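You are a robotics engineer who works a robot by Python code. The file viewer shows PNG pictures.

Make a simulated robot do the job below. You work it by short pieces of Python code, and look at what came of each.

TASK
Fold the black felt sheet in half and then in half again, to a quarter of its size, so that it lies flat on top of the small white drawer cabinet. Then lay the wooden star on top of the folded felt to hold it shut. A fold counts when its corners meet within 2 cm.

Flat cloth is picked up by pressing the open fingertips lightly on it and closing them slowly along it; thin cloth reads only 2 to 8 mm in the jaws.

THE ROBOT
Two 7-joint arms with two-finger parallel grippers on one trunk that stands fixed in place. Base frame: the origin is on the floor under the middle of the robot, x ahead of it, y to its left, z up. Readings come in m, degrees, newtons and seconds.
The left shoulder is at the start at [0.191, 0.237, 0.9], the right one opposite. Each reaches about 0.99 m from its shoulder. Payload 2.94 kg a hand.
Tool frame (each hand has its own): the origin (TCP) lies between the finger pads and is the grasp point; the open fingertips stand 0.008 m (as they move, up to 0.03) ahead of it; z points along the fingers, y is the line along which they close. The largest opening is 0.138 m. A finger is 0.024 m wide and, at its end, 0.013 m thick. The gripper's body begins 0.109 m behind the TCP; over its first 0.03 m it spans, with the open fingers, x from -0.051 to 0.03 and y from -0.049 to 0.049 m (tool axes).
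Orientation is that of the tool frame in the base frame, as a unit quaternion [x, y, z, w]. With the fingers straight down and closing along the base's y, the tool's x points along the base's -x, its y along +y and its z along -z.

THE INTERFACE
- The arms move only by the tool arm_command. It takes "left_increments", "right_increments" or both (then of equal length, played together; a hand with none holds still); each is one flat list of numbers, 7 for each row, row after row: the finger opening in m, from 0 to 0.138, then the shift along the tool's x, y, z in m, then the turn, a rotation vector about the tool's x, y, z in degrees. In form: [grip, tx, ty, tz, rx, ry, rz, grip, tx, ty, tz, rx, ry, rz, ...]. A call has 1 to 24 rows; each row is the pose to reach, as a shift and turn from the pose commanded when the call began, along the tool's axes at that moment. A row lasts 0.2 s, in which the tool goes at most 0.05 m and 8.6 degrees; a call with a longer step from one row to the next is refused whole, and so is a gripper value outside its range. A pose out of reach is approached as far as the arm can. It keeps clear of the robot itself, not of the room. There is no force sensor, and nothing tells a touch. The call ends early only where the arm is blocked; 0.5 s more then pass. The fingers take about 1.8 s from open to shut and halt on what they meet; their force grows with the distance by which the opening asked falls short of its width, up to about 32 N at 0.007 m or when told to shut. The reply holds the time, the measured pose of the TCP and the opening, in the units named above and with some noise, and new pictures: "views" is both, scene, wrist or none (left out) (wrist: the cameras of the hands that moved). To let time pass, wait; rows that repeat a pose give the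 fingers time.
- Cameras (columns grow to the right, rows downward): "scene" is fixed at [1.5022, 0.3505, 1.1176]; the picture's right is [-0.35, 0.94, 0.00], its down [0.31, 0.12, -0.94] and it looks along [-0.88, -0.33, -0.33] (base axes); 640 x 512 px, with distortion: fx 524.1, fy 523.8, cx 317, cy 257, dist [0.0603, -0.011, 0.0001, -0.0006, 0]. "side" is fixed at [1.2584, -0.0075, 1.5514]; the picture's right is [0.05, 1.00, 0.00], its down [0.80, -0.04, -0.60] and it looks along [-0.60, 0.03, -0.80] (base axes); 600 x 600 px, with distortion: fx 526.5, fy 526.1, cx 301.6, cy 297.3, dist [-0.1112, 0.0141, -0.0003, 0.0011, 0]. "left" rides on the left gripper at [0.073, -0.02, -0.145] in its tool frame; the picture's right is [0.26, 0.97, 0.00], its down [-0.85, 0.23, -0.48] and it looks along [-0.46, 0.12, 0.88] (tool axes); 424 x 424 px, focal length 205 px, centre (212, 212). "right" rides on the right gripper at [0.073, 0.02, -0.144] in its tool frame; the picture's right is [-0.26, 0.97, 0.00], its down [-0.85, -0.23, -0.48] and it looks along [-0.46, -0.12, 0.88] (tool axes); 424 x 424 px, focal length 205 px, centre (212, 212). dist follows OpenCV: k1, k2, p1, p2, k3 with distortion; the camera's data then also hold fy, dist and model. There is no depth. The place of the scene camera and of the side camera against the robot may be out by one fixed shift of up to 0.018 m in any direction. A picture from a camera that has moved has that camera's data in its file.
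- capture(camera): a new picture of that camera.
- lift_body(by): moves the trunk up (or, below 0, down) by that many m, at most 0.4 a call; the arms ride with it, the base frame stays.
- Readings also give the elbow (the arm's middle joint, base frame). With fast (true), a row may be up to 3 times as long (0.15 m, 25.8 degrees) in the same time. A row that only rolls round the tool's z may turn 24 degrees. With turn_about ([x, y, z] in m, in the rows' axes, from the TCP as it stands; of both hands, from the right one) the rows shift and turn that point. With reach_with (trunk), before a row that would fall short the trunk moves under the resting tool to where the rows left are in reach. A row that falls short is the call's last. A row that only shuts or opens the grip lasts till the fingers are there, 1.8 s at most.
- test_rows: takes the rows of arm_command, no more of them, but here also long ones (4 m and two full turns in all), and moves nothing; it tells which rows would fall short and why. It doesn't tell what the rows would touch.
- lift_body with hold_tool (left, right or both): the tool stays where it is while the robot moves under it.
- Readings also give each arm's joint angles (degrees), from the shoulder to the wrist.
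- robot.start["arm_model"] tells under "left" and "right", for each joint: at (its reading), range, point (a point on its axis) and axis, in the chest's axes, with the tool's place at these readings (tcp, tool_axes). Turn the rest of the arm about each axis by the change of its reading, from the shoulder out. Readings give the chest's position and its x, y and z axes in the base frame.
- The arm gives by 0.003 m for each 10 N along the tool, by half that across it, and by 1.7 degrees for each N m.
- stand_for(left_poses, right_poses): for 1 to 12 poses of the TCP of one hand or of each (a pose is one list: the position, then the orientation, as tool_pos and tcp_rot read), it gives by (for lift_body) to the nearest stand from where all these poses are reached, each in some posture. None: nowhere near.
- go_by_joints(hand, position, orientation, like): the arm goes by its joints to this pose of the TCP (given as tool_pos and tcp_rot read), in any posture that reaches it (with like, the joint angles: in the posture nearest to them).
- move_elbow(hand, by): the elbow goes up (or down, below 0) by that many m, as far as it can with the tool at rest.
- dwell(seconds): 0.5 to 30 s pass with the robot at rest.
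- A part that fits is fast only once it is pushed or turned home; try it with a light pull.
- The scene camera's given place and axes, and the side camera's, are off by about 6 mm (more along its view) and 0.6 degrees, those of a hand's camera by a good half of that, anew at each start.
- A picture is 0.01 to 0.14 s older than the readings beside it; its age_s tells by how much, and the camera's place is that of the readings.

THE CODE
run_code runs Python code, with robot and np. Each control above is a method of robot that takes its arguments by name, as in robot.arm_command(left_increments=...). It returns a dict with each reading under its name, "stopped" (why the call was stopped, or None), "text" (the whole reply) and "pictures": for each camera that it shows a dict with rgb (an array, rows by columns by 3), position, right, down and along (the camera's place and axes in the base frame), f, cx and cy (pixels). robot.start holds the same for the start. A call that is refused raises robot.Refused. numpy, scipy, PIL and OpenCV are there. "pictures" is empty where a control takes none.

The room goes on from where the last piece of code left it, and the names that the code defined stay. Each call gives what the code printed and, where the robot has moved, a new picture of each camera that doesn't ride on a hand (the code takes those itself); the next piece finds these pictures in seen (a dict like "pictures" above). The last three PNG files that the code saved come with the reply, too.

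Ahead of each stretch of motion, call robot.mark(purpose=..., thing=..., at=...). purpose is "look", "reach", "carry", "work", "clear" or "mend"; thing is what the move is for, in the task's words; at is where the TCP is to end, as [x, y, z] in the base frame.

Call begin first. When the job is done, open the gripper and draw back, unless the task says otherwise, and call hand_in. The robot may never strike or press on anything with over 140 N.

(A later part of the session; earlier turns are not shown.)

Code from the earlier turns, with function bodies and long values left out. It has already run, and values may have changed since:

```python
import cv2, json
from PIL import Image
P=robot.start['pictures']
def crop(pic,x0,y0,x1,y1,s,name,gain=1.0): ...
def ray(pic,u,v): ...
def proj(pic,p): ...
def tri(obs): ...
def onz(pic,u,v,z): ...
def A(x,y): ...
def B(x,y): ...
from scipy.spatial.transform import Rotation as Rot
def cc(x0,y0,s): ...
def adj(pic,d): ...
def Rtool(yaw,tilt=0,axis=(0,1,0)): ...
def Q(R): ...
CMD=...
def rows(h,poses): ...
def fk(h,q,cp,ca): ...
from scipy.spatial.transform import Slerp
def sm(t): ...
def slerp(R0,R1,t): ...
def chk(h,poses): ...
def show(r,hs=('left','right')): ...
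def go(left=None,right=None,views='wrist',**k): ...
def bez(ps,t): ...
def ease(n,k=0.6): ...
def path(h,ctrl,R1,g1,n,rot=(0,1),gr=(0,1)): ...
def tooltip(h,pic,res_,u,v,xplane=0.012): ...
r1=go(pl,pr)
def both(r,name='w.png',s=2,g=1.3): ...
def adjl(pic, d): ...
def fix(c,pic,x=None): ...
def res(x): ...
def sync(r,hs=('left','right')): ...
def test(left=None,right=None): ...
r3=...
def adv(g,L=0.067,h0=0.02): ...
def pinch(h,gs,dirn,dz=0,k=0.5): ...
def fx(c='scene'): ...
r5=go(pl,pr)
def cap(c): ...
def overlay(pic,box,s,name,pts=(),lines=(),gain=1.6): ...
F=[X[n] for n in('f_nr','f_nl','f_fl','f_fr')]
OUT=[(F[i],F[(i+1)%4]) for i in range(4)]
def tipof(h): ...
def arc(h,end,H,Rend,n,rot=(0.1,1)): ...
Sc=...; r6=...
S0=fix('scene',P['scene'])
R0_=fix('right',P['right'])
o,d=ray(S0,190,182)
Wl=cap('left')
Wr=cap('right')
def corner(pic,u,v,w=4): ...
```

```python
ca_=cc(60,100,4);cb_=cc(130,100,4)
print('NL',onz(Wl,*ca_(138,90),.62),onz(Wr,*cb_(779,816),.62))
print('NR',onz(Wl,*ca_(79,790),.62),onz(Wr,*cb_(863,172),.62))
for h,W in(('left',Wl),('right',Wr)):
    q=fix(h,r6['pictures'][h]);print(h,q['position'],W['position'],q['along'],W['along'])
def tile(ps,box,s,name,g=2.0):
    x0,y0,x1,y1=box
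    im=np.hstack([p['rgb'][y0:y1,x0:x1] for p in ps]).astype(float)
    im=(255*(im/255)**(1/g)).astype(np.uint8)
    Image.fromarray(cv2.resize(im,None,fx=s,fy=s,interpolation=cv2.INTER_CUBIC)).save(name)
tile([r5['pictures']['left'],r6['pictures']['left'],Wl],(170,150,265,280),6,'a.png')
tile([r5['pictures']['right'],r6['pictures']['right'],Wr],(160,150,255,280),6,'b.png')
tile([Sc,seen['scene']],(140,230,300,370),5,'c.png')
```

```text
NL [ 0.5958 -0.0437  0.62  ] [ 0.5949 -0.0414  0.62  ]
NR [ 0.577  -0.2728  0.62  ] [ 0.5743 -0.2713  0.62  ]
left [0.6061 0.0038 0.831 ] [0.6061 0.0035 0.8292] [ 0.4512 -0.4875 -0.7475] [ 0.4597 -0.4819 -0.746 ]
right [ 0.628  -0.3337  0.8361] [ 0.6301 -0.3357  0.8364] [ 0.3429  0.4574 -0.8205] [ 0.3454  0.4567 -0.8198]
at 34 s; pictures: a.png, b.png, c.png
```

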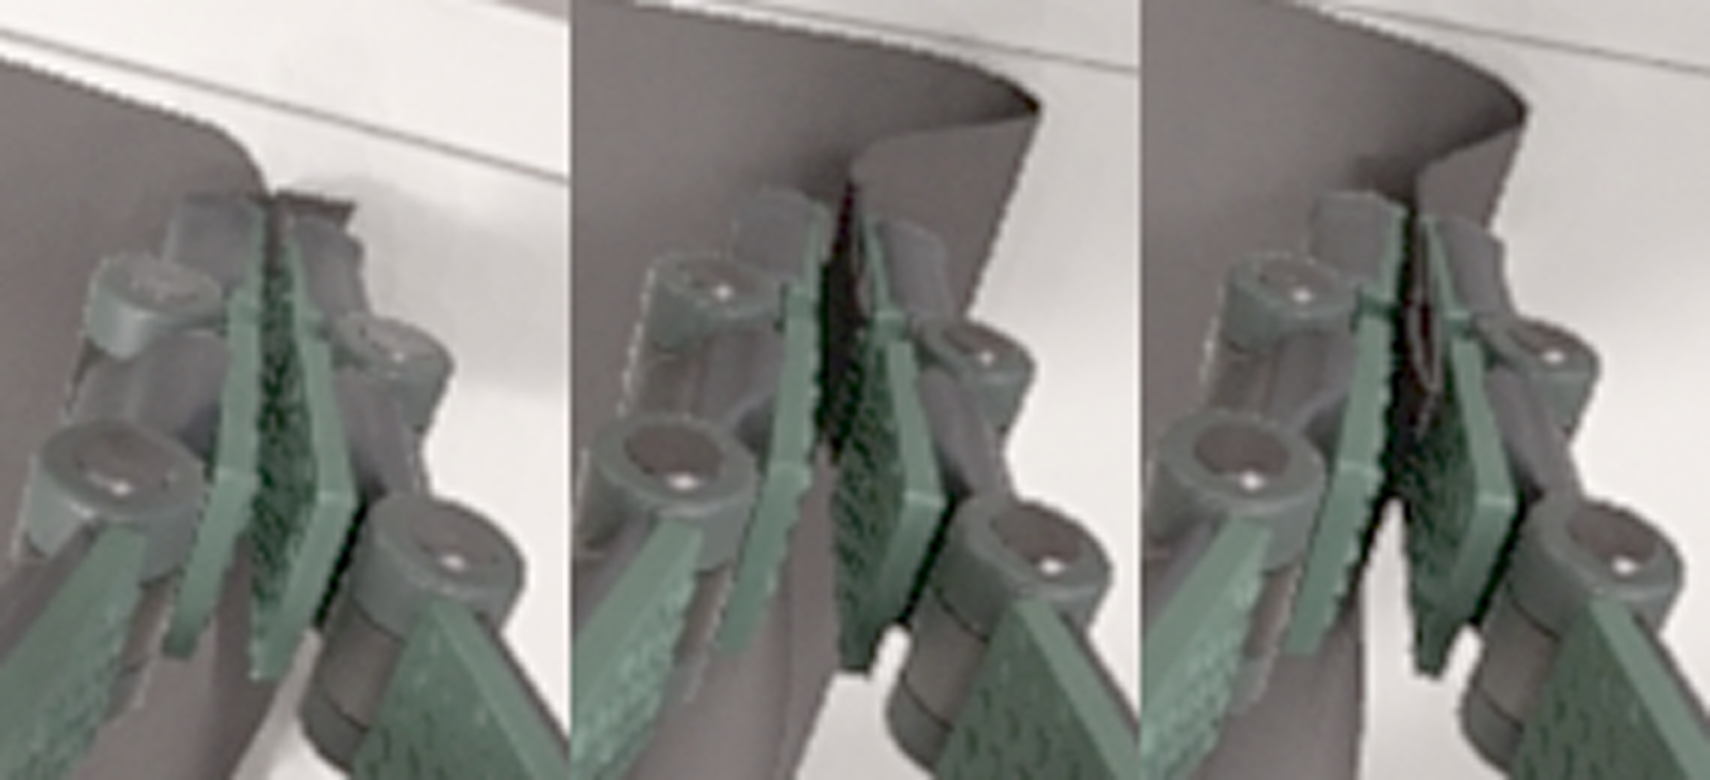

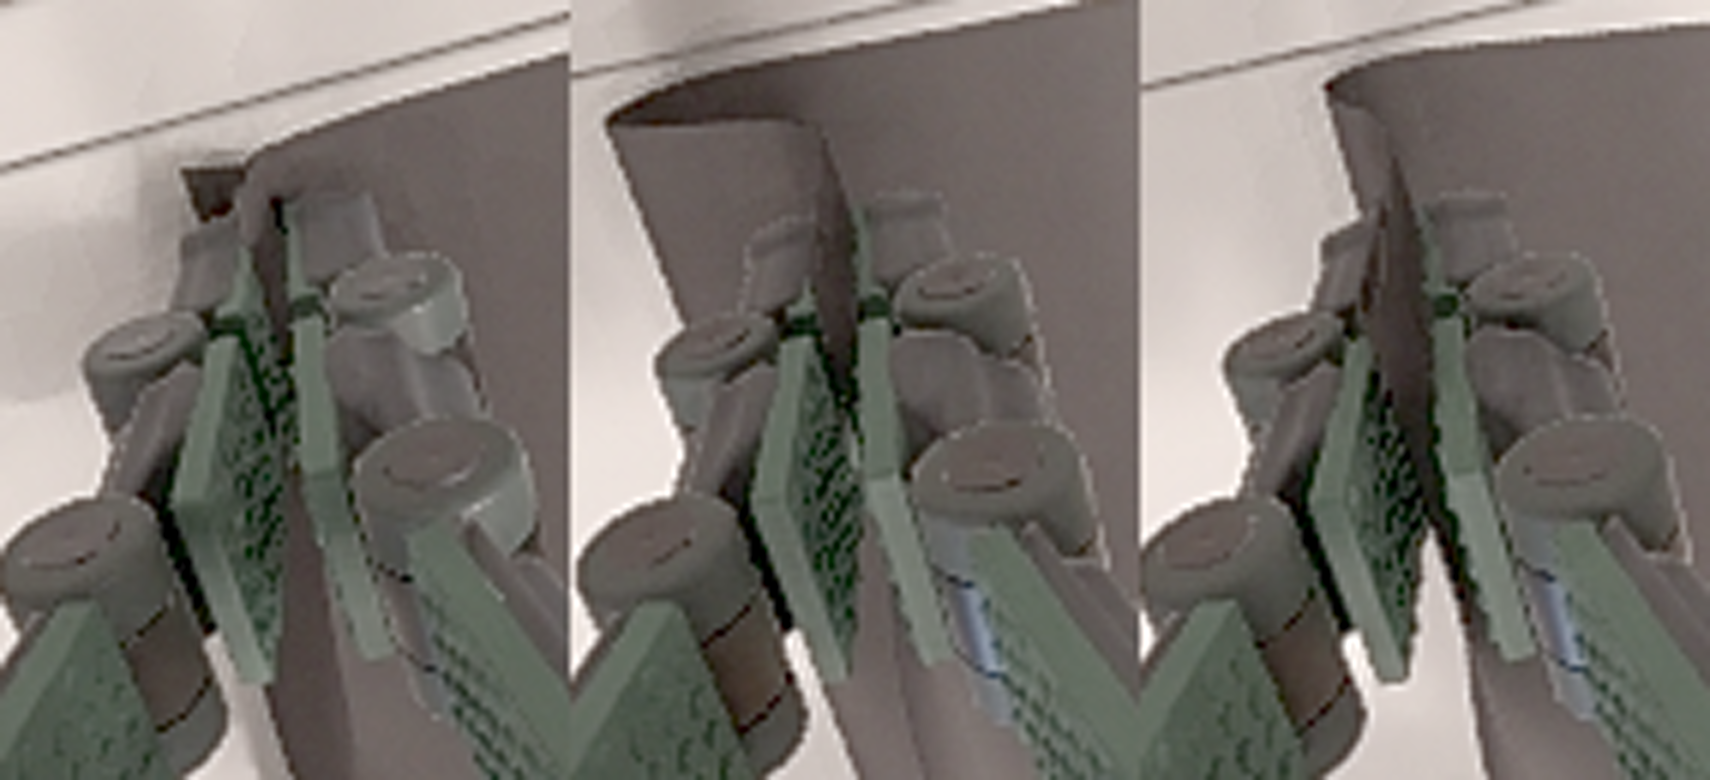

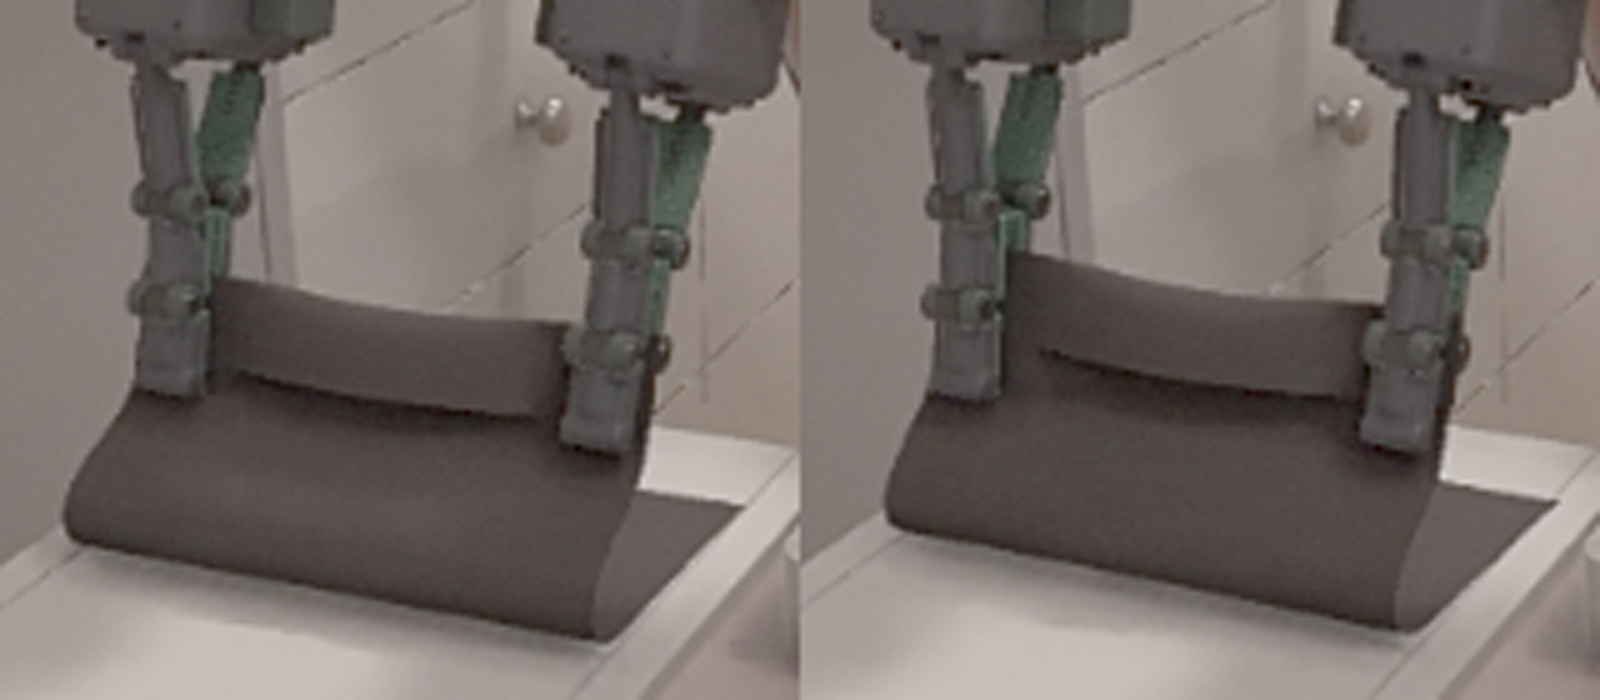

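```python
def topview(pic,z=0.62,x0=0.52,x1=0.82,y0=-0.33,y1=-0.01,res_=0.001):
    xs=np.arange(x0,x1,res_);ys=np.arange(y0,y1,res_)
    G=np.stack(np.meshgrid(xs,ys,indexing='ij'),-1);G=np.concatenate([G,np.full(G.shape[:2]+(1,),z)],-1)
    uv=proj(pic,G.reshape(-1,3)).reshape(G.shape[:2]+(2,)).astype(np.float32)
    return cv2.remap(pic['rgb'],uv[...,0],uv[...,1],cv2.INTER_LINEAR),xs,ys
def nearcorner(pic,side):
    im,xs,ys=topview(pic);g=im.astype(float).mean(2)
    ok=(xs[:,None]>0.553)&(ys[None]>-0.306)&(ys[None]<-0.033)
    m=cv2.morphologyEx(((g<125)&ok).astype(np.uint8),cv2.MORPH_OPEN,np.ones((5,5),np.uint8))
    yy=np.where((ys>-0.17)&(ys<-0.075))[0] if side=='left' else np.where((ys>-0.25)&(ys<-0.16))[0]
    ex=np.array([xs[np.argmax(m[:,j])] for j in yy]);k=np.polyfit(ys[yy],ex,1)
    xe=np.polyval(k,-0.05 if side=='left' else -0.275)
    xx=np.where((xs>xe+0.012)&(xs<xe+0.05))[0]
    ey=np.array([ys[len(ys)-1-np.argmax(m[i,::-1])] if side=='left' else ys[np.argmax(m[i])] for i in xx])
    ye=np.median(ey+k[0]*(xs[xx]-xe))
    return np.array([np.polyval(k,ye),ye]),k[0]
print(nearcorner(Wl,'left'),nearcorner(Wr,'right'))
print(nearcorner(fix('left',r6['pictures']['left']),'left'),nearcorner(fix('right',r6['pictures']['right']),'right'))
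def ony(pic,u,v,y):
    o,d=ray(pic,u,v);return o+d*(y-o[1])/d[1]
S2=fix('scene',seen['scene']);c2=cc(140,230,5)
print('tips',tipof('left'),tipof('right'))
for nm,pic,off in(('26',Sc,0),('31',S2,800)):
    pts=[(640,490),(620,545),(600,590),(595,620),(612,640)] if off==0 else [(1440,470),(1425,520),(1402,570),(1396,605),(1415,632)]
    print(nm,[ony(pic,*c2(u-off,v),-0.057)[[0,2]] for u,v in pts])
    print(' ridge L',ony(pic,*c2(*((570,322) if off==0 else (1375-800,305))),-0.09),' ridge R',ony(pic,*c2(*((215,277) if off==0 else (1015-800,250))),-0.248))
print('loop R',onz(Wr,*cb_(243,257),.637),'loop L',onz(Wl,*ca_(699,273),.637))
```

```text
(array([ 0.5978, -0.0448]), np.float64(0.08971164613661861)) (array([ 0.5759, -0.271 ]), np.float64(0.08342593735852052))
(array([ 0.6123, -0.0556]), np.float64(0.01014837625979686)) (array([ 0.611, -0.282]), np.float64(-2.916460186335875e-16))
tips [ 0.6892 -0.0745  0.6794] [ 0.6928 -0.2631  0.6748]
26 [array([0.6941, 0.6665]), array([0.7126, 0.6523]), array([0.7304, 0.6425]), array([0.7354, 0.6326]), array([0.7225, 0.6172])]
 ridge L [ 0.6819 -0.09    0.7264]  ridge R [ 0.6829 -0.248   0.724 ]
31 [array([0.6934, 0.6746]), array([0.7076, 0.6604]), array([0.7281, 0.6497]), array([0.7341, 0.6382]), array([0.7197, 0.6191])]
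 ridge L [ 0.6772 -0.09    0.7316]  ridge R [ 0.6812 -0.248   0.735 ]
loop R [ 0.7212 -0.2857  0.637 ] loop L [ 0.7349 -0.0602  0.637 ]
at 34 s; pictures: none, as the robot has not moved
```

```python
from scipy.interpolate import PchipInterpolator
def fartip_path(h,keys,n):
    # keys: row, x, y, z of the far pad's tip, tilt, opening
    K=np.array(keys,float);f=PchipInterpolator(K[:,0],K[:,1:]);o=[]
    for i in range(1,n+1):
        x,y,z,tl,g=f(i);R=Rtool(-90 if h=='left' else 90,tl)
        e=R[:,1]*np.sign(R[0,1])
        o.append((np.array([x,y,z])-e*g/2-R[:,2]*adv(g),R,float(g)))
    return o
pl=fartip_path('left',[(0,.690,-.0745,.679,-22.5,0.002),(3,.696,-.072,.662,-8,.036),(8,.678,-.068,.660,8,.10),(13,.648,-.064,.664,18,.11)],13)
pr=fartip_path('right',[(0,.693,-.263,.675,-15,0.002),(3,.690,-.260,.661,-3,.036),(8,.664,-.255,.660,10,.10),(13,.634,-.252,.664,20,.11)],13)
for p,R,g in pr: print(p,round(g,3),np.linalg.norm(p-0.257*R[:,2]-[0.265,-0.24,0.88]).round(3))
print(chk('left',pl),chk('right',pr))
robot.mark(purpose="work",thing="black felt sheet: lay the first fold down",at=[float(v) for v in pr[-1][0]])
r7=go(pl,pr);both(r7)
```

```text
[ 0.681  -0.262   0.6956] 0.013 0.376
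[ 0.6761 -0.261   0.6914] 0.024 0.388
[ 0.6705 -0.26    0.69  ] 0.036 0.398
[ 0.6623 -0.259   0.6905] 0.05 0.404
[ 0.6511 -0.2579  0.6907] 0.065 0.405
[ 0.6387 -0.2568  0.6906] 0.081 0.403
[ 0.6272 -0.2558  0.6906] 0.093 0.402
[ 0.6187 -0.255   0.6912] 0.1 0.404
[ 0.6125 -0.2543  0.6927] 0.103 0.407
[ 0.6064 -0.2536  0.6945] 0.106 0.41
[ 0.6004 -0.253   0.6967] 0.108 0.413
[ 0.5947 -0.2524  0.6991] 0.11 0.415
[ 0.5892 -0.252   0.7017] 0.11 0.417
[np.float64(0.010341855024693336), np.float64(5.8357156918329585)] [np.float64(0.012419864219317006), np.float64(4.526510463026344)]
t 38.0 stopped None
left [ 0.6037 -0.0653  0.701 ] err mm [ 1.8 -1.3  0.9] rot err [ 0.08 -0.19 -0.01] grip 0.1092 q [116.9, 37.9, -61.6, 114.8, 113.7, -97.0, 16.0] elbow [0.5636, 0.2886, 0.9455]
right [ 0.5902 -0.2515  0.7014] err mm [ 1.   0.5 -0.3] rot err [-0.04 -0.13 -0.24] grip 0.1097 q [98.0, 87.2, -48.2, 135.0, 124.2, -101.0, -13.1] elbow [0.3843, -0.5587, 0.9532]
at 38 s; pictures: scene, side, w.png
```

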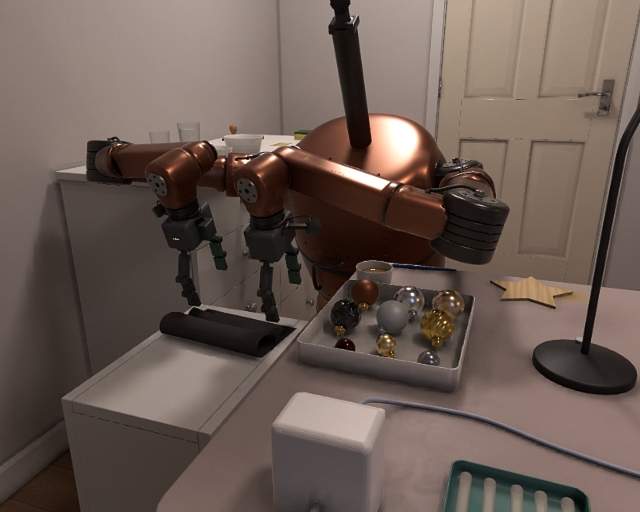

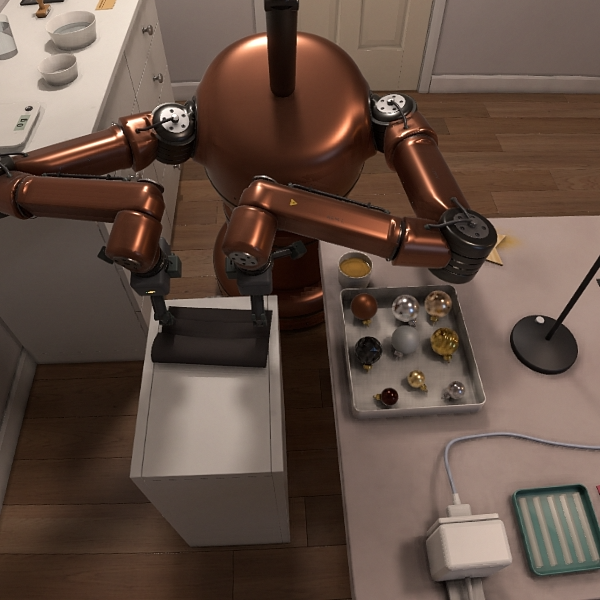

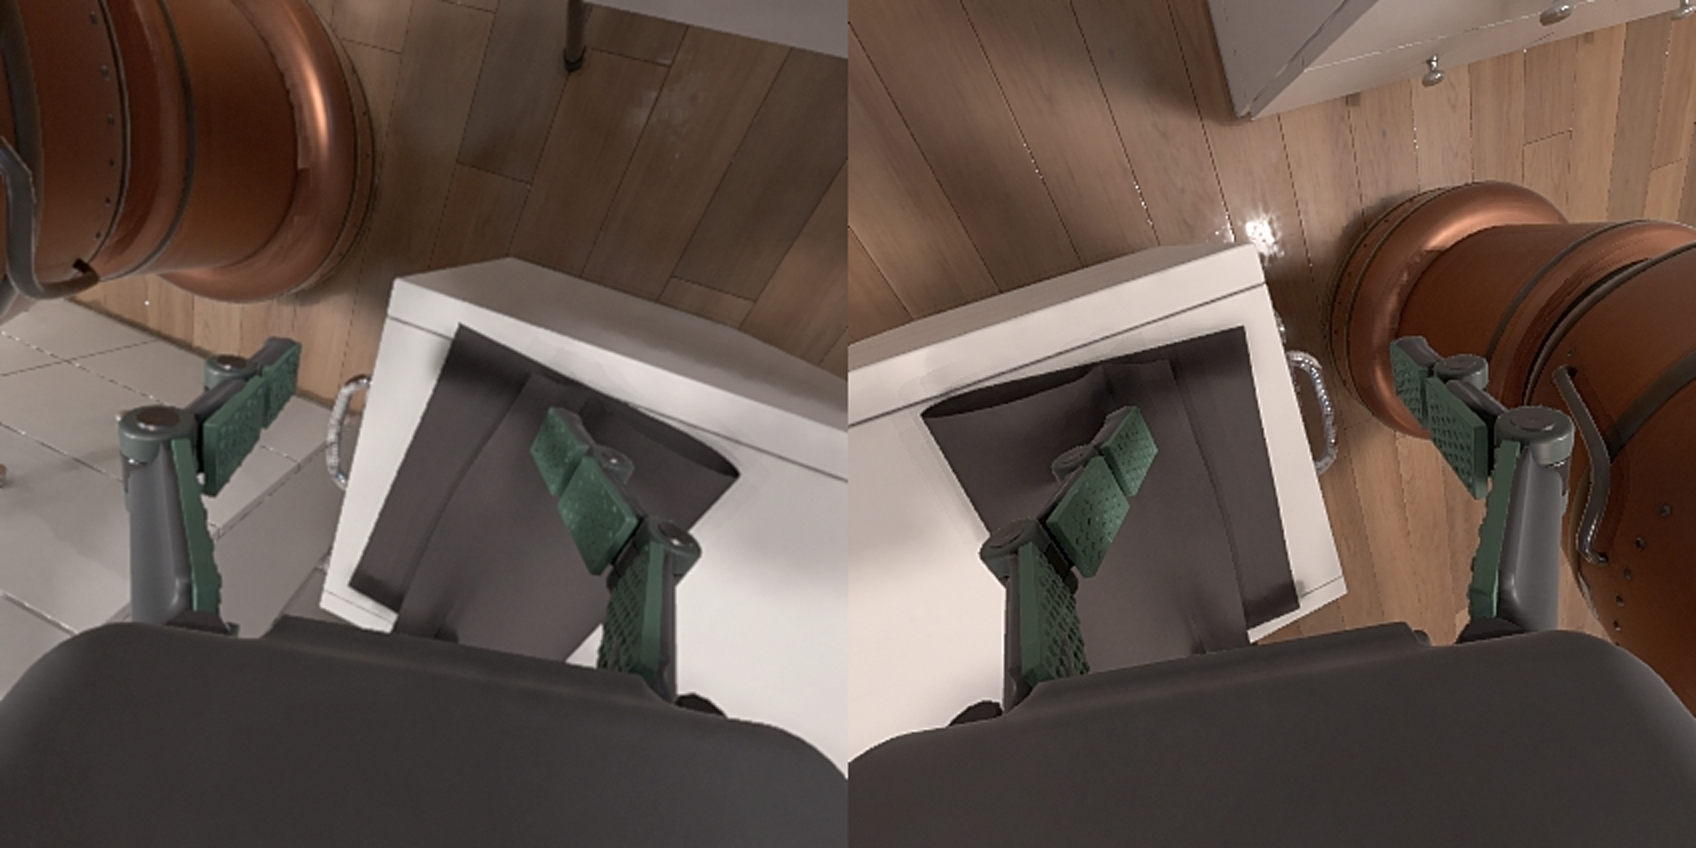

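```python
Wl=cap('left');Wr=cap('right');Sc=cap('scene');Sd=cap('side')
crop(Wl,160,140,390,340,5,'a.png',2.0)
crop(Wr,20,140,250,340,5,'b.png',2.0)
im1=Sc['rgb'][280:380,145:315];im2=Sd['rgb'][285:385,130:300]
im=np.vstack([im1,im2]).astype(float);im=(255*(im/255)**(1/2.0)).astype(np.uint8)
Image.fromarray(cv2.resize(im,None,fx=6,fy=6,interpolation=cv2.INTER_CUBIC)).save('c.png')
```

```text
at 38 s; pictures: a.png, b.png, c.png
```

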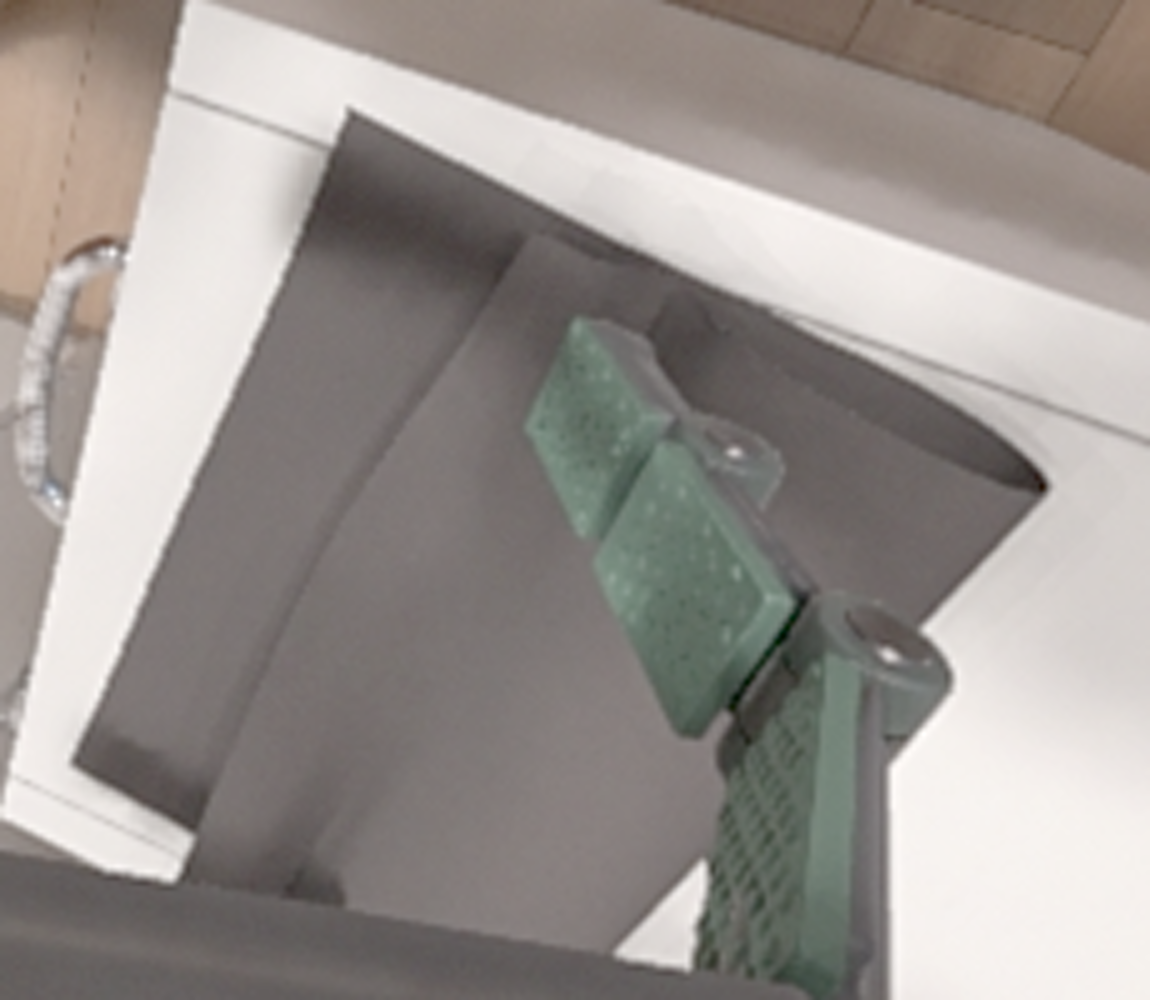

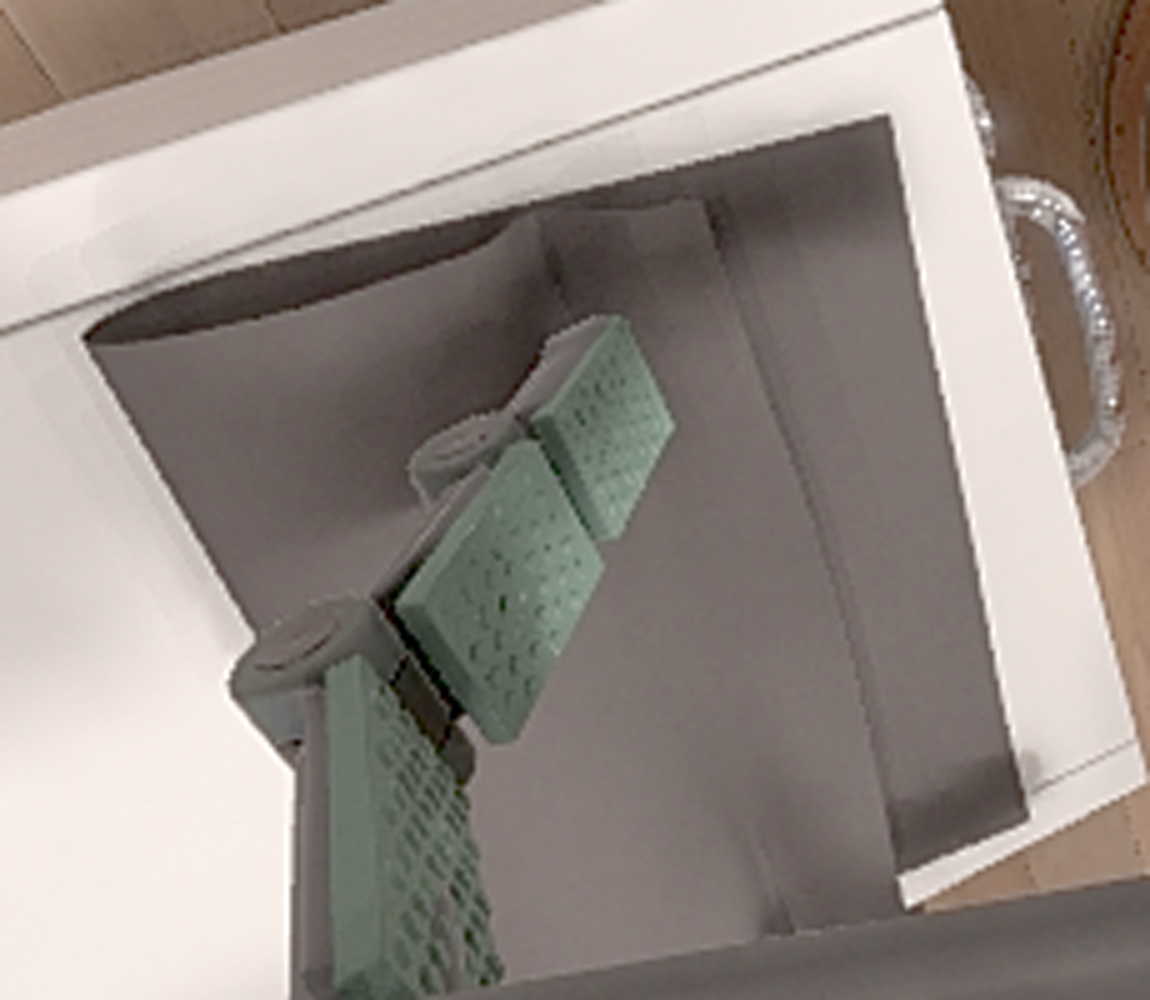

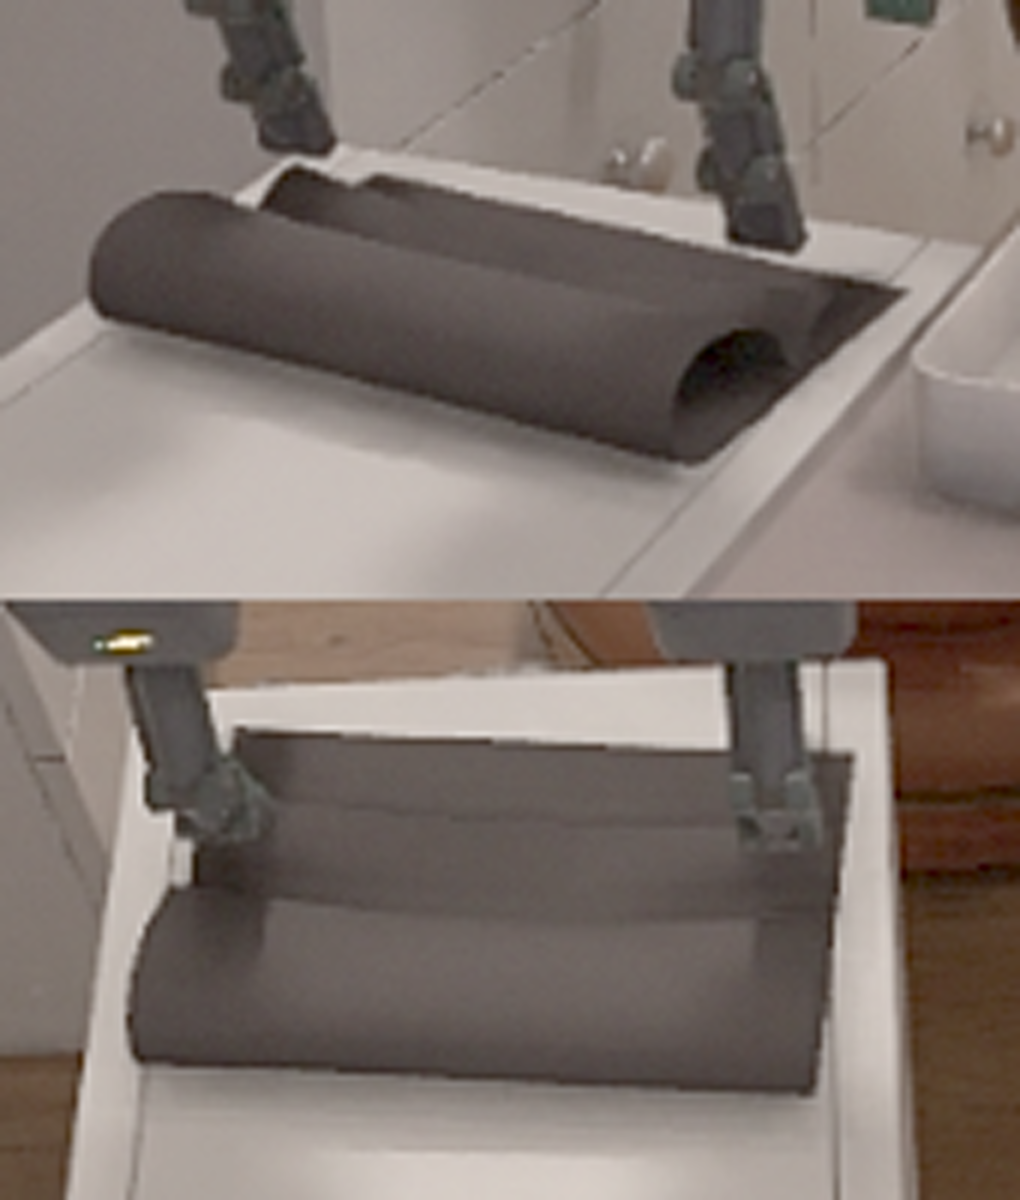

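```python
A_=cc(160,140,5);B_=cc(20,140,5);C_=cc(145,280,6);D_=cc(130,285-100,6)
print('bottom NL',*tri([(Wl,*A_(348,107)),(Wr,*B_(1029,820)),(Sc,*C_(908,291)),(Sd,*D_(853,755))]))
print('bottom NR',*tri([(Wl,*A_(71,764)),(Wr,*B_(890,114)),(Sd,*D_(234,728))]))
for z in(.622,.63,.635,.64):
    print(z,'top L',onz(Wl,*A_(531,233),z),'top R',onz(Wr,*B_(703,200),z))
print('top R',*tri([(Wr,*B_(703,200)),(Sc,*C_(293,165))]))
print('top L',*tri([(Wl,*A_(531,233)),(Sc,*C_(835,290))]))
# top edge by the two hand cameras
eL=[A_(*p) for p in[(531,233),(480,305),(430,375),(380,460),(330,545),(280,635),(240,720),(200,815),(183,875)]]
eR=[B_(*p) for p in[(703,200),(725,290),(760,385),(800,480),(830,575),(860,680),(885,790),(900,880)]]
for z in(.622,.63,.638):
    print(z,'L',np.array([onz(Wl,*p,z)[:2] for p in eL]).T,'\n R',np.array([onz(Wr,*p,z)[:2] for p in eR]).T)
print('left profile',np.array([ony(Sc,*C_(*p),-0.056)[[0,2]] for p in[(700,463),(675,450),(670,420),(685,375),(715,340),(745,329),(775,340),(795,368)]]).T)
print('loop R',onz(Wr,*B_(85,338),.64),'loop L',onz(Wl,*A_(1049,487),.64))
print('kink R',onz(Wr,*B_(533,212),.623),'kink L',onz(Wl,*A_(680,290),.623))
```

```text
bottom NL [ 0.5933 -0.0417  0.6202] [np.float64(0.0013881143034500812), np.float64(0.0005941573625178494), np.float64(0.0004264206049888345), np.float64(0.0008706261604368103)]
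bottom NR [ 0.5699 -0.2697  0.6214] [np.float64(0.0001039256492115886), np.float64(0.00033185470299234774), np.float64(0.00025635974270120203)]
0.622 top L [ 0.6391 -0.0549  0.622 ] top R [ 0.6147 -0.266   0.622 ]
0.63 top L [ 0.6387 -0.0527  0.63  ] top R [ 0.6148 -0.2681  0.63  ]
0.635 top L [ 0.6385 -0.0513  0.635 ] top R [ 0.6149 -0.2693  0.635 ]
0.64 top L [ 0.6382 -0.0499  0.64  ] top R [ 0.615  -0.2706  0.64  ]
top R [ 0.6159 -0.2725  0.6432] [np.float64(0.0013076018437373894), np.float64(0.001307601843737397)]
top L [ 0.6381 -0.0493  0.6405] [np.float64(0.0004333760374104601), np.float64(0.00043337603741049703)]
0.622 L [[ 0.6391  0.6348  0.6303  0.6266  0.6225  0.6185  0.6161  0.6146  0.616 ]
 [-0.0549 -0.0744 -0.0951 -0.1216 -0.151  -0.1855 -0.2209 -0.2648 -0.2939]] 
 R [[ 0.6147  0.6178  0.6187  0.6187  0.621   0.6247  0.6307  0.6377]
 [-0.266  -0.2452 -0.2203 -0.1922 -0.1622 -0.1256 -0.0835 -0.0459]]
0.63 L [[ 0.6387  0.6346  0.6302  0.6267  0.6228  0.6188  0.6166  0.6151  0.6165]
 [-0.0527 -0.0715 -0.0914 -0.117  -0.1453 -0.1786 -0.2127 -0.255  -0.2831]] 
 R [[ 0.6148  0.6178  0.6187  0.6187  0.6209  0.6245  0.6303  0.637 ]
 [-0.2681 -0.248  -0.224  -0.1969 -0.168  -0.1327 -0.0921 -0.0558]]
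0.638 L [[ 0.6383  0.6344  0.6302  0.6267  0.623   0.6192  0.617   0.6156  0.6169]
 [-0.0504 -0.0685 -0.0877 -0.1123 -0.1396 -0.1716 -0.2045 -0.2453 -0.2723]] 
 R [[ 0.615   0.6178  0.6187  0.6187  0.6208  0.6242  0.6298  0.6364]
 [-0.2701 -0.2509 -0.2277 -0.2016 -0.1737 -0.1398 -0.1007 -0.0658]]
left profile [[0.7273 0.7434 0.7457 0.7347 0.7136 0.6923 0.6707 0.6562]
 [0.6218 0.635  0.6466 0.6564 0.6579 0.6513 0.6366 0.619 ]]
loop R [ 0.7211 -0.2851  0.64  ] loop L [ 0.7453 -0.0622  0.64  ]
kink R [ 0.6473 -0.276   0.623 ] kink L [ 0.6721 -0.0553  0.623 ]
at 38 s; pictures: none, as the robot has not moved
```

```python
NL=np.array([0.5933,-0.0417,0.62]);NR=np.array([0.5699,-0.2697,0.62])
ev=(NL-NR)/np.linalg.norm(NL-NR);eu=np.array([ev[1],-ev[0],0]);yaw=np.degrees(np.arctan2(eu[1],eu[0]));print(eu,ev,yaw,np.linalg.norm(NL-NR))
def onplane(pic,u,v,p0,n):
    o,d=ray(pic,u,v);return o+d*((p0-o)@n)/(d@n)
def uvz(p): return np.array([(p-NR)@eu,(p-NR)@ev,p[2]])
crop(Sc,245,320,295,365,20,'a.png',2.4)
for nm,p in(('topL',[0.6381,-0.0493,0.6405]),('topR',[0.6159,-0.2725,0.6432]),('loopR',[0.7211,-0.2851,0.64]),('loopL',[0.7453,-0.0622,0.64])): print(nm,uvz(np.array(p)))
print('side cam loop',[uvz(onz(Sd,*D_(*p),0.634)) for p in[(140,1062),(480,1078),(812,1094)]])
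print('bottom left edge',[uvz(onz(Wl,*A_(*p),0.62)) for p in[(600,240),(780,318),(880,360)]])
```

```text
[ 0.9948 -0.1021  0.    ] [0.1021 0.9948 0.    ] -5.859839425401463 0.2291976439669483
topL [0.0453 0.2262 0.6405]
topR [0.046  0.0019 0.6432]
loopR [0.152  0.0001 0.64  ]
loopL [0.1533 0.2243 0.64  ]
side cam loop [array([ 0.1492, -0.001 ,  0.634 ]), array([0.1492, 0.116 , 0.634 ]), array([0.1498, 0.2281, 0.634 ])]
bottom left edge [array([0.0606, 0.2253, 0.62  ]), array([0.1009, 0.2266, 0.62  ]), array([0.1224, 0.2276, 0.62  ])]
at 38 s; pictures: a.png
```

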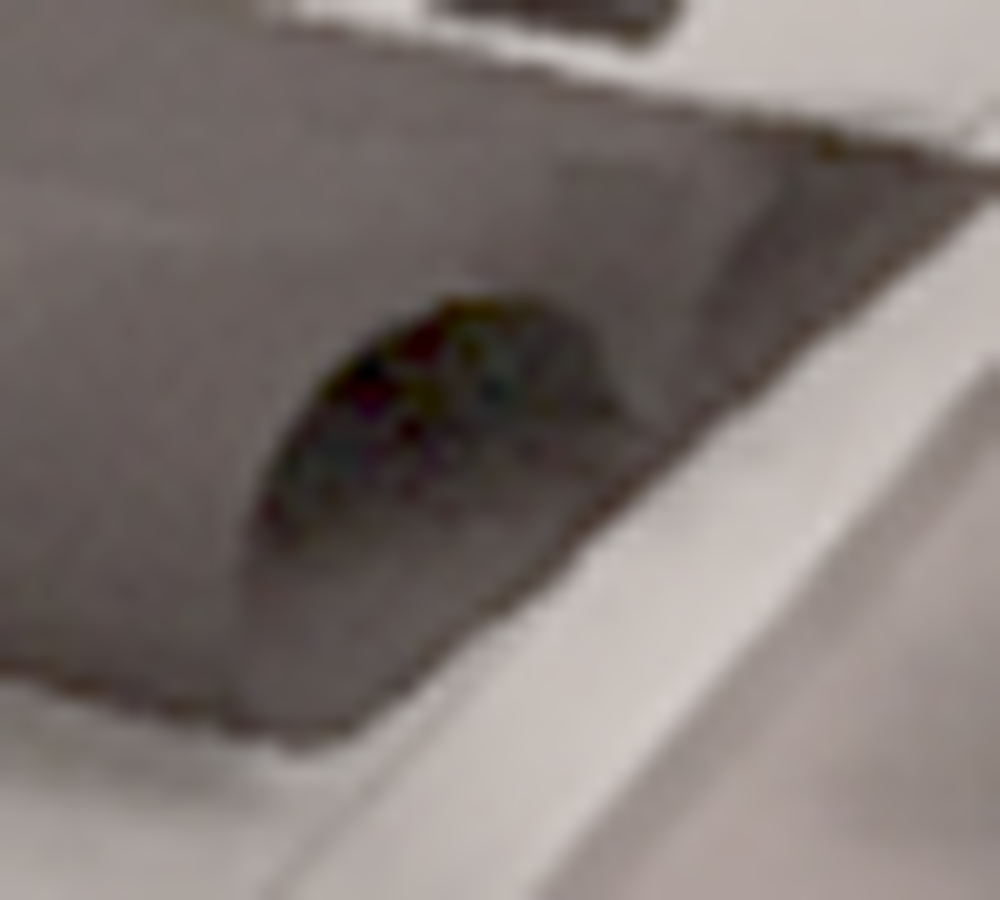

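```python
E_=cc(245,320,20)
pp=[(480,635),(400,700),(340,742),(290,745),(250,710),(238,640),(243,560),(270,470),(320,395),(390,328),(470,292),(540,298),(595,345),(620,405),(660,435)]
for vv in (0.2275,):
    pr_=np.array([uvz(onplane(Sc,*E_(*p),NR+ev*vv,ev)) for p in pp])[:,[0,2]]
    L_=pr_[0,0]+np.r_[0,np.cumsum(np.linalg.norm(np.diff(pr_,axis=0),axis=1))]
    print(np.c_[pr_,L_,0.3-L_])
```

```text
[[0.1069 0.6189 0.1069 0.1931]
 [0.1214 0.6193 0.1214 0.1786]
 [0.132  0.6204 0.1321 0.1679]
 [0.1405 0.6244 0.1415 0.1585]
 [0.1469 0.6314 0.1509 0.1491]
 [0.1483 0.6394 0.1591 0.1409]
 [0.1469 0.647  0.1668 0.1332]
 [0.1418 0.6538 0.1753 0.1247]
 [0.1329 0.6573 0.1848 0.1152]
 [0.1205 0.6583 0.1973 0.1027]
 [0.1063 0.6554 0.2118 0.0882]
 [0.0938 0.6489 0.2258 0.0742]
 [0.0841 0.6392 0.2396 0.0604]
 [0.0798 0.6306 0.2492 0.0508]
 [0.0724 0.6237 0.2593 0.0407]]
at 38 s; pictures: none, as the robot has not moved
```

```python
sync(r7)
def W(u,v,z): return np.array([*(NR+eu*u+ev*v)[:2],z])
def spline(h,keys):
    # keys: (row, tip position, R, opening); starts from the present pose
    p0,R0,g0=CMD[h];ks=[(0,p0+R0[:,2]*adv(g0),R0,g0)]+list(keys)
    t=[k[0] for k in ks];f=PchipInterpolator(t,np.array([np.r_[k[1],k[3]] for k in ks]))
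    S=Slerp(t,Rot.from_matrix([k[2] for k in ks]));o=[];gp=g0
    for i in range(1,int(t[-1])+1):
        q=f(i);R=S(i).as_matrix();g=float(q[3])
        if abs(g-gp)<0.0031: g=gp
        gp=g;o.append((q[:3]-R[:,2]*adv(g),R,g))
    return o
RL=Rtool(-90+yaw);RR=Rtool(90+yaw)
def press1(h,R,v):
    mid=slerp(CMD[h][1],R,0.6)
    return spline(h,[(4,W(0.09,v,0.688),mid,0.06),(7,W(0.138,v,0.676),R,0.03),(9,W(0.141,v,0.657),R,0.03),(11,W(0.135,v,0.645),R,0.03),(14,W(0.122,v,0.636),R,0.03),(17,W(0.121,v,0.624),R,0.03),(18,W(0.121,v,0.6212),R,0.03)])
pl=press1('left',RL,0.199);pr=press1('right',RR,0.03)
print([round(p[2],3) for p in pr])
if test(pl,pr):
    robot.mark(purpose="work",thing="black felt sheet: align and crease the first fold",at=[float(v) for v in pr[-1][0]])
    r8=go(pl,pr);both(r8)
    Sc=cap('scene');Sd=cap('side')
def two(Sc,Sd,name='c.png'):
    im=np.vstack([Sc['rgb'][280:380,145:315],Sd['rgb'][285:385,130:300]]).astype(float);im=(255*(im/255)**(1/2.0)).astype(np.uint8)
    Image.fromarray(cv2.resize(im,None,fx=6,fy=6,interpolation=cv2.INTER_CUBIC)).save(name)
two(Sc,Sd)
```

```text
[0.096, 0.084, 0.071, 0.06, 0.047, 0.035, 0.03, 0.03, 0.03, 0.03, 0.03, 0.03, 0.03, 0.03, 0.03, 0.03, 0.03, 0.03]
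L [np.float64(0.02428558325020505), np.float64(2.810779553322911)]
R [np.float64(0.022664147250970785), np.float64(3.0960481996378832)]
every row is in reach
t 42.0 stopped None
left [ 0.711  -0.0833  0.6511] err mm [0.4 0.8 0.1] rot err [ 0.15 -0.17  0.11] grip 0.0289 q [115.9, 34.9, -69.0, 109.2, 90.7, -95.4, 3.8] elbow [0.5658, 0.2716, 0.9284]
right [ 0.6931 -0.2518  0.6516] err mm [-0.2  0.4  0.6] rot err [-0.25 -0.07  0.18] grip 0.03 q [92.2, 84.4, -51.8, 134.6, 95.8, -92.3, -10.8] elbow [0.3932, -0.5541, 0.9277]
at 42 s; pictures: scene, side, w.png, c.png
```

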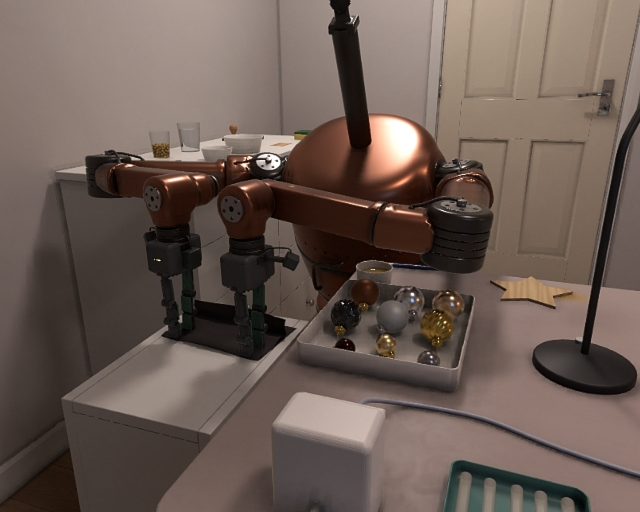

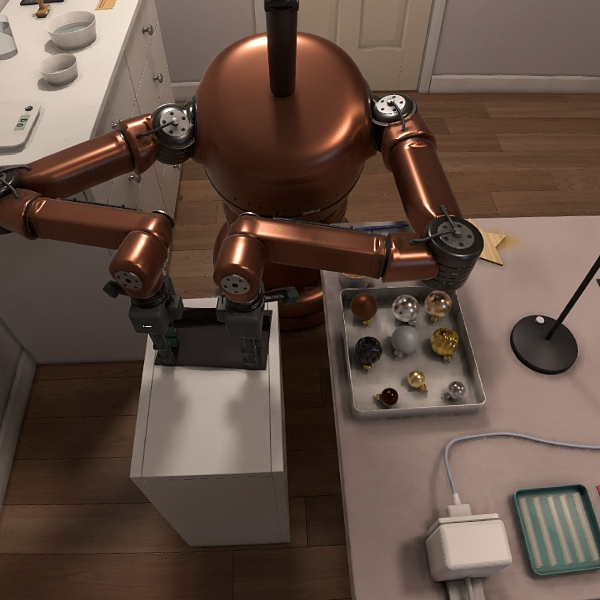

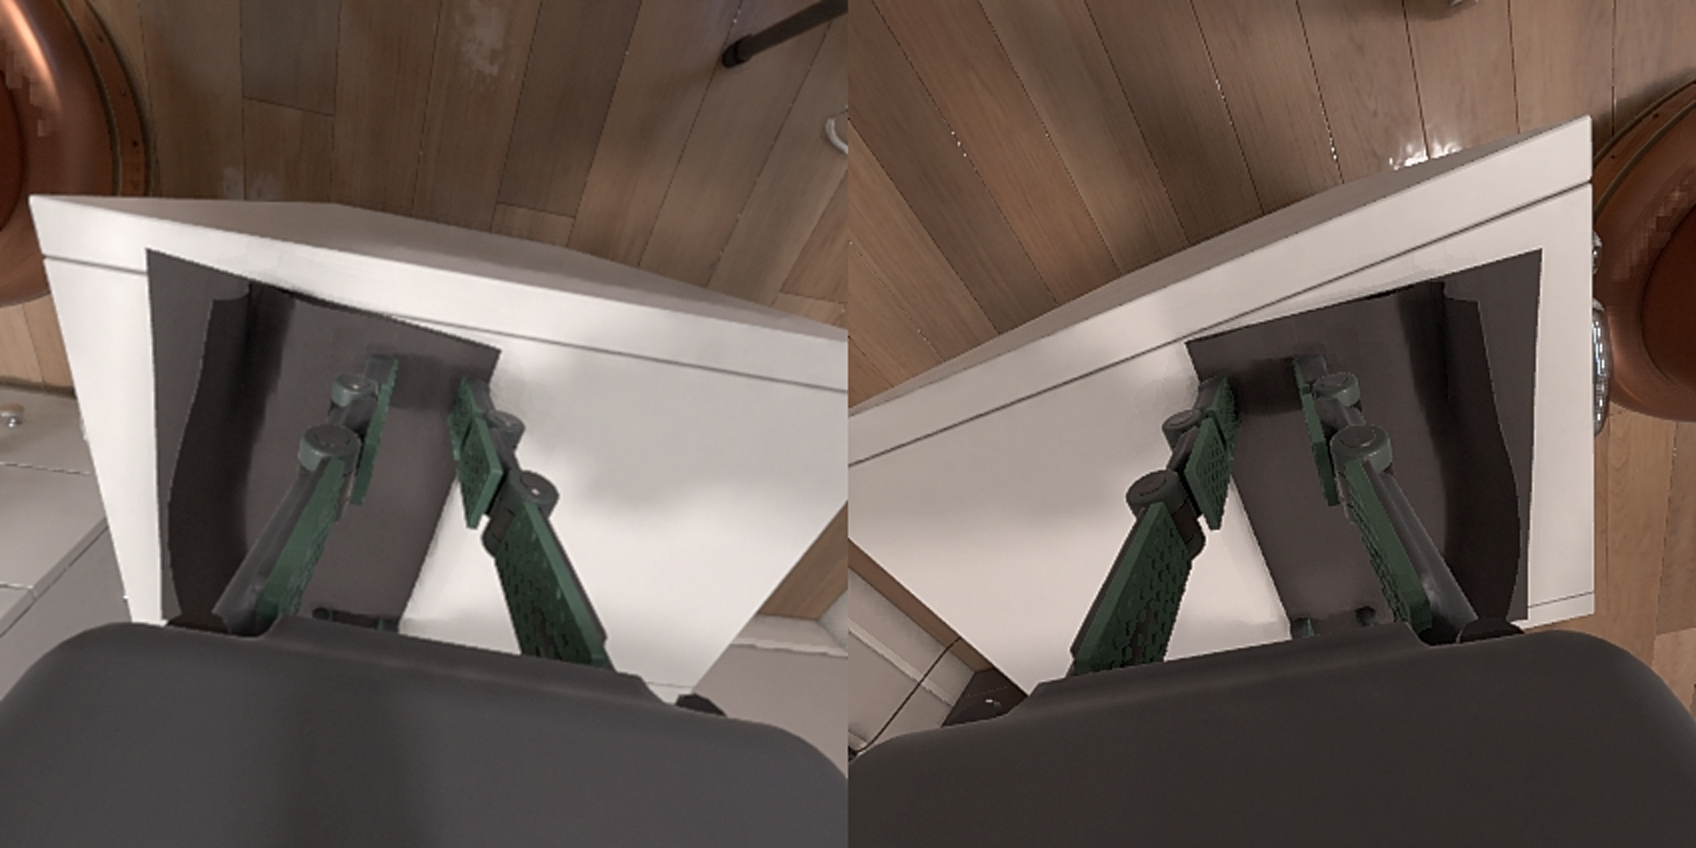

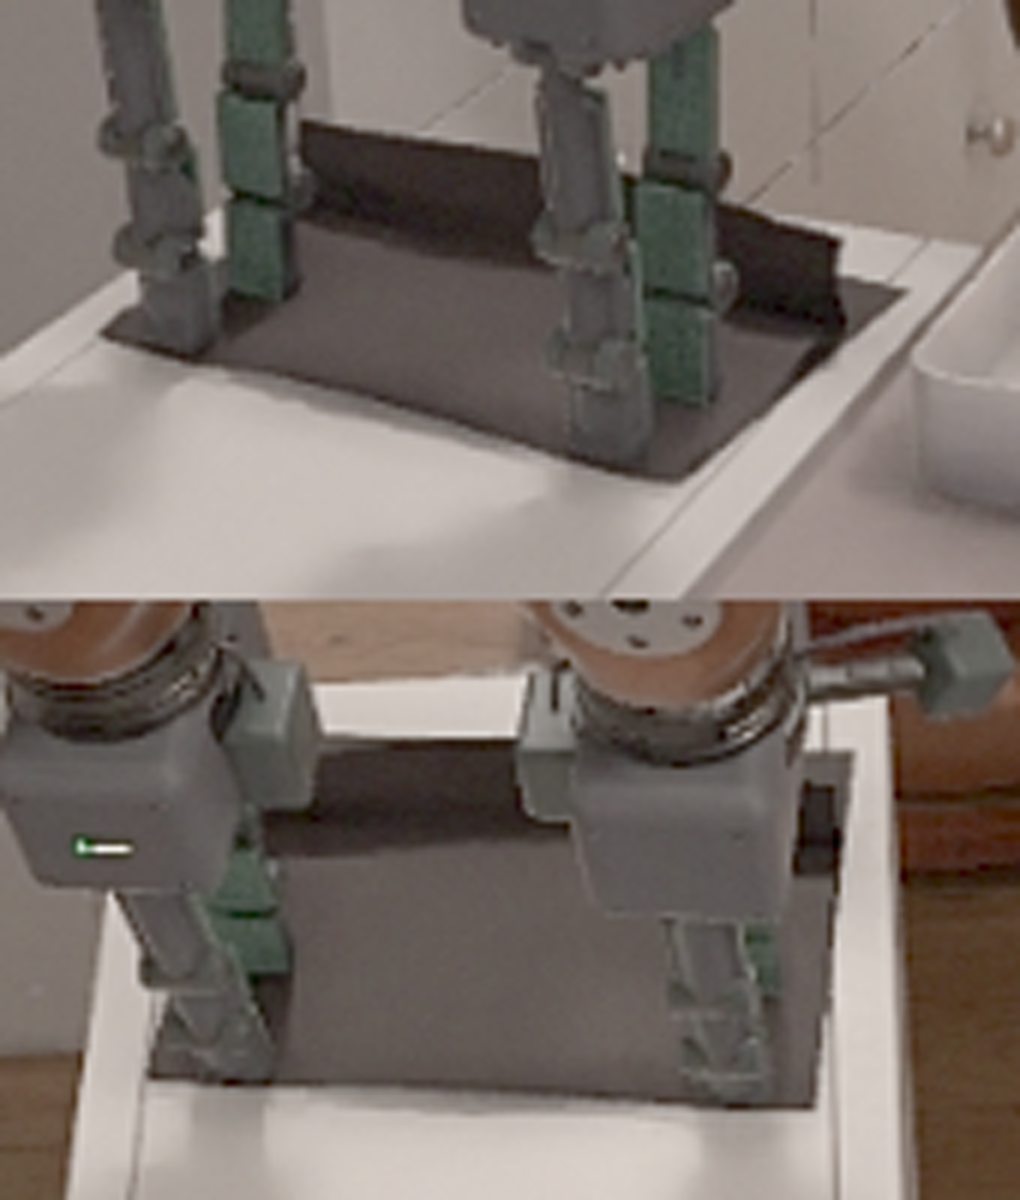

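```python
Wl=cap('left');Wr=cap('right')
crop(Wl,60,110,270,250,5,'a.png',2.2)
crop(Wr,155,110,365,250,5,'b.png',2.2)
print('crease L',uvz(onz(Wl,250,174.5,.622)),'crease R',uvz(onz(Wr,168.5,171,.622)))
print('bottom L',uvz(onz(Wl,72.5,124,.62)),'bottom R',uvz(onz(Wr,347,124.5,.62)))
print('crease side',[uvz(onz(Sd,*D_(*p),0.621)) for p in[(146,1078),(480,1090),(812,1108)]])
p,e=tri([(Wl,106.5,149.5),(Sc,*C_(841,238))]);print('top L',uvz(p),e)
p,e=tri([(Wr,315.5,150.5),(Sc,*C_(303,120))]);print('top R',uvz(p),e)
```

```text
crease L [0.1501 0.2274 0.622 ] crease R [ 0.1475 -0.0015  0.622 ]
bottom L [-0.      0.2286  0.62  ] bottom R [-0.0027 -0.0002  0.62  ]
crease side [array([ 0.1481, -0.0022,  0.621 ]), array([0.1466, 0.1137, 0.621 ]), array([0.1479, 0.2272, 0.621 ])]
top L [0.0432 0.2281 0.6591] [np.float64(0.0001679792487831283), np.float64(0.00016797924878312755)]
top R [0.039  0.0014 0.6581] [np.float64(0.0006936420852146948), np.float64(0.0006936420852146258)]
at 42 s; pictures: a.png, b.png
```

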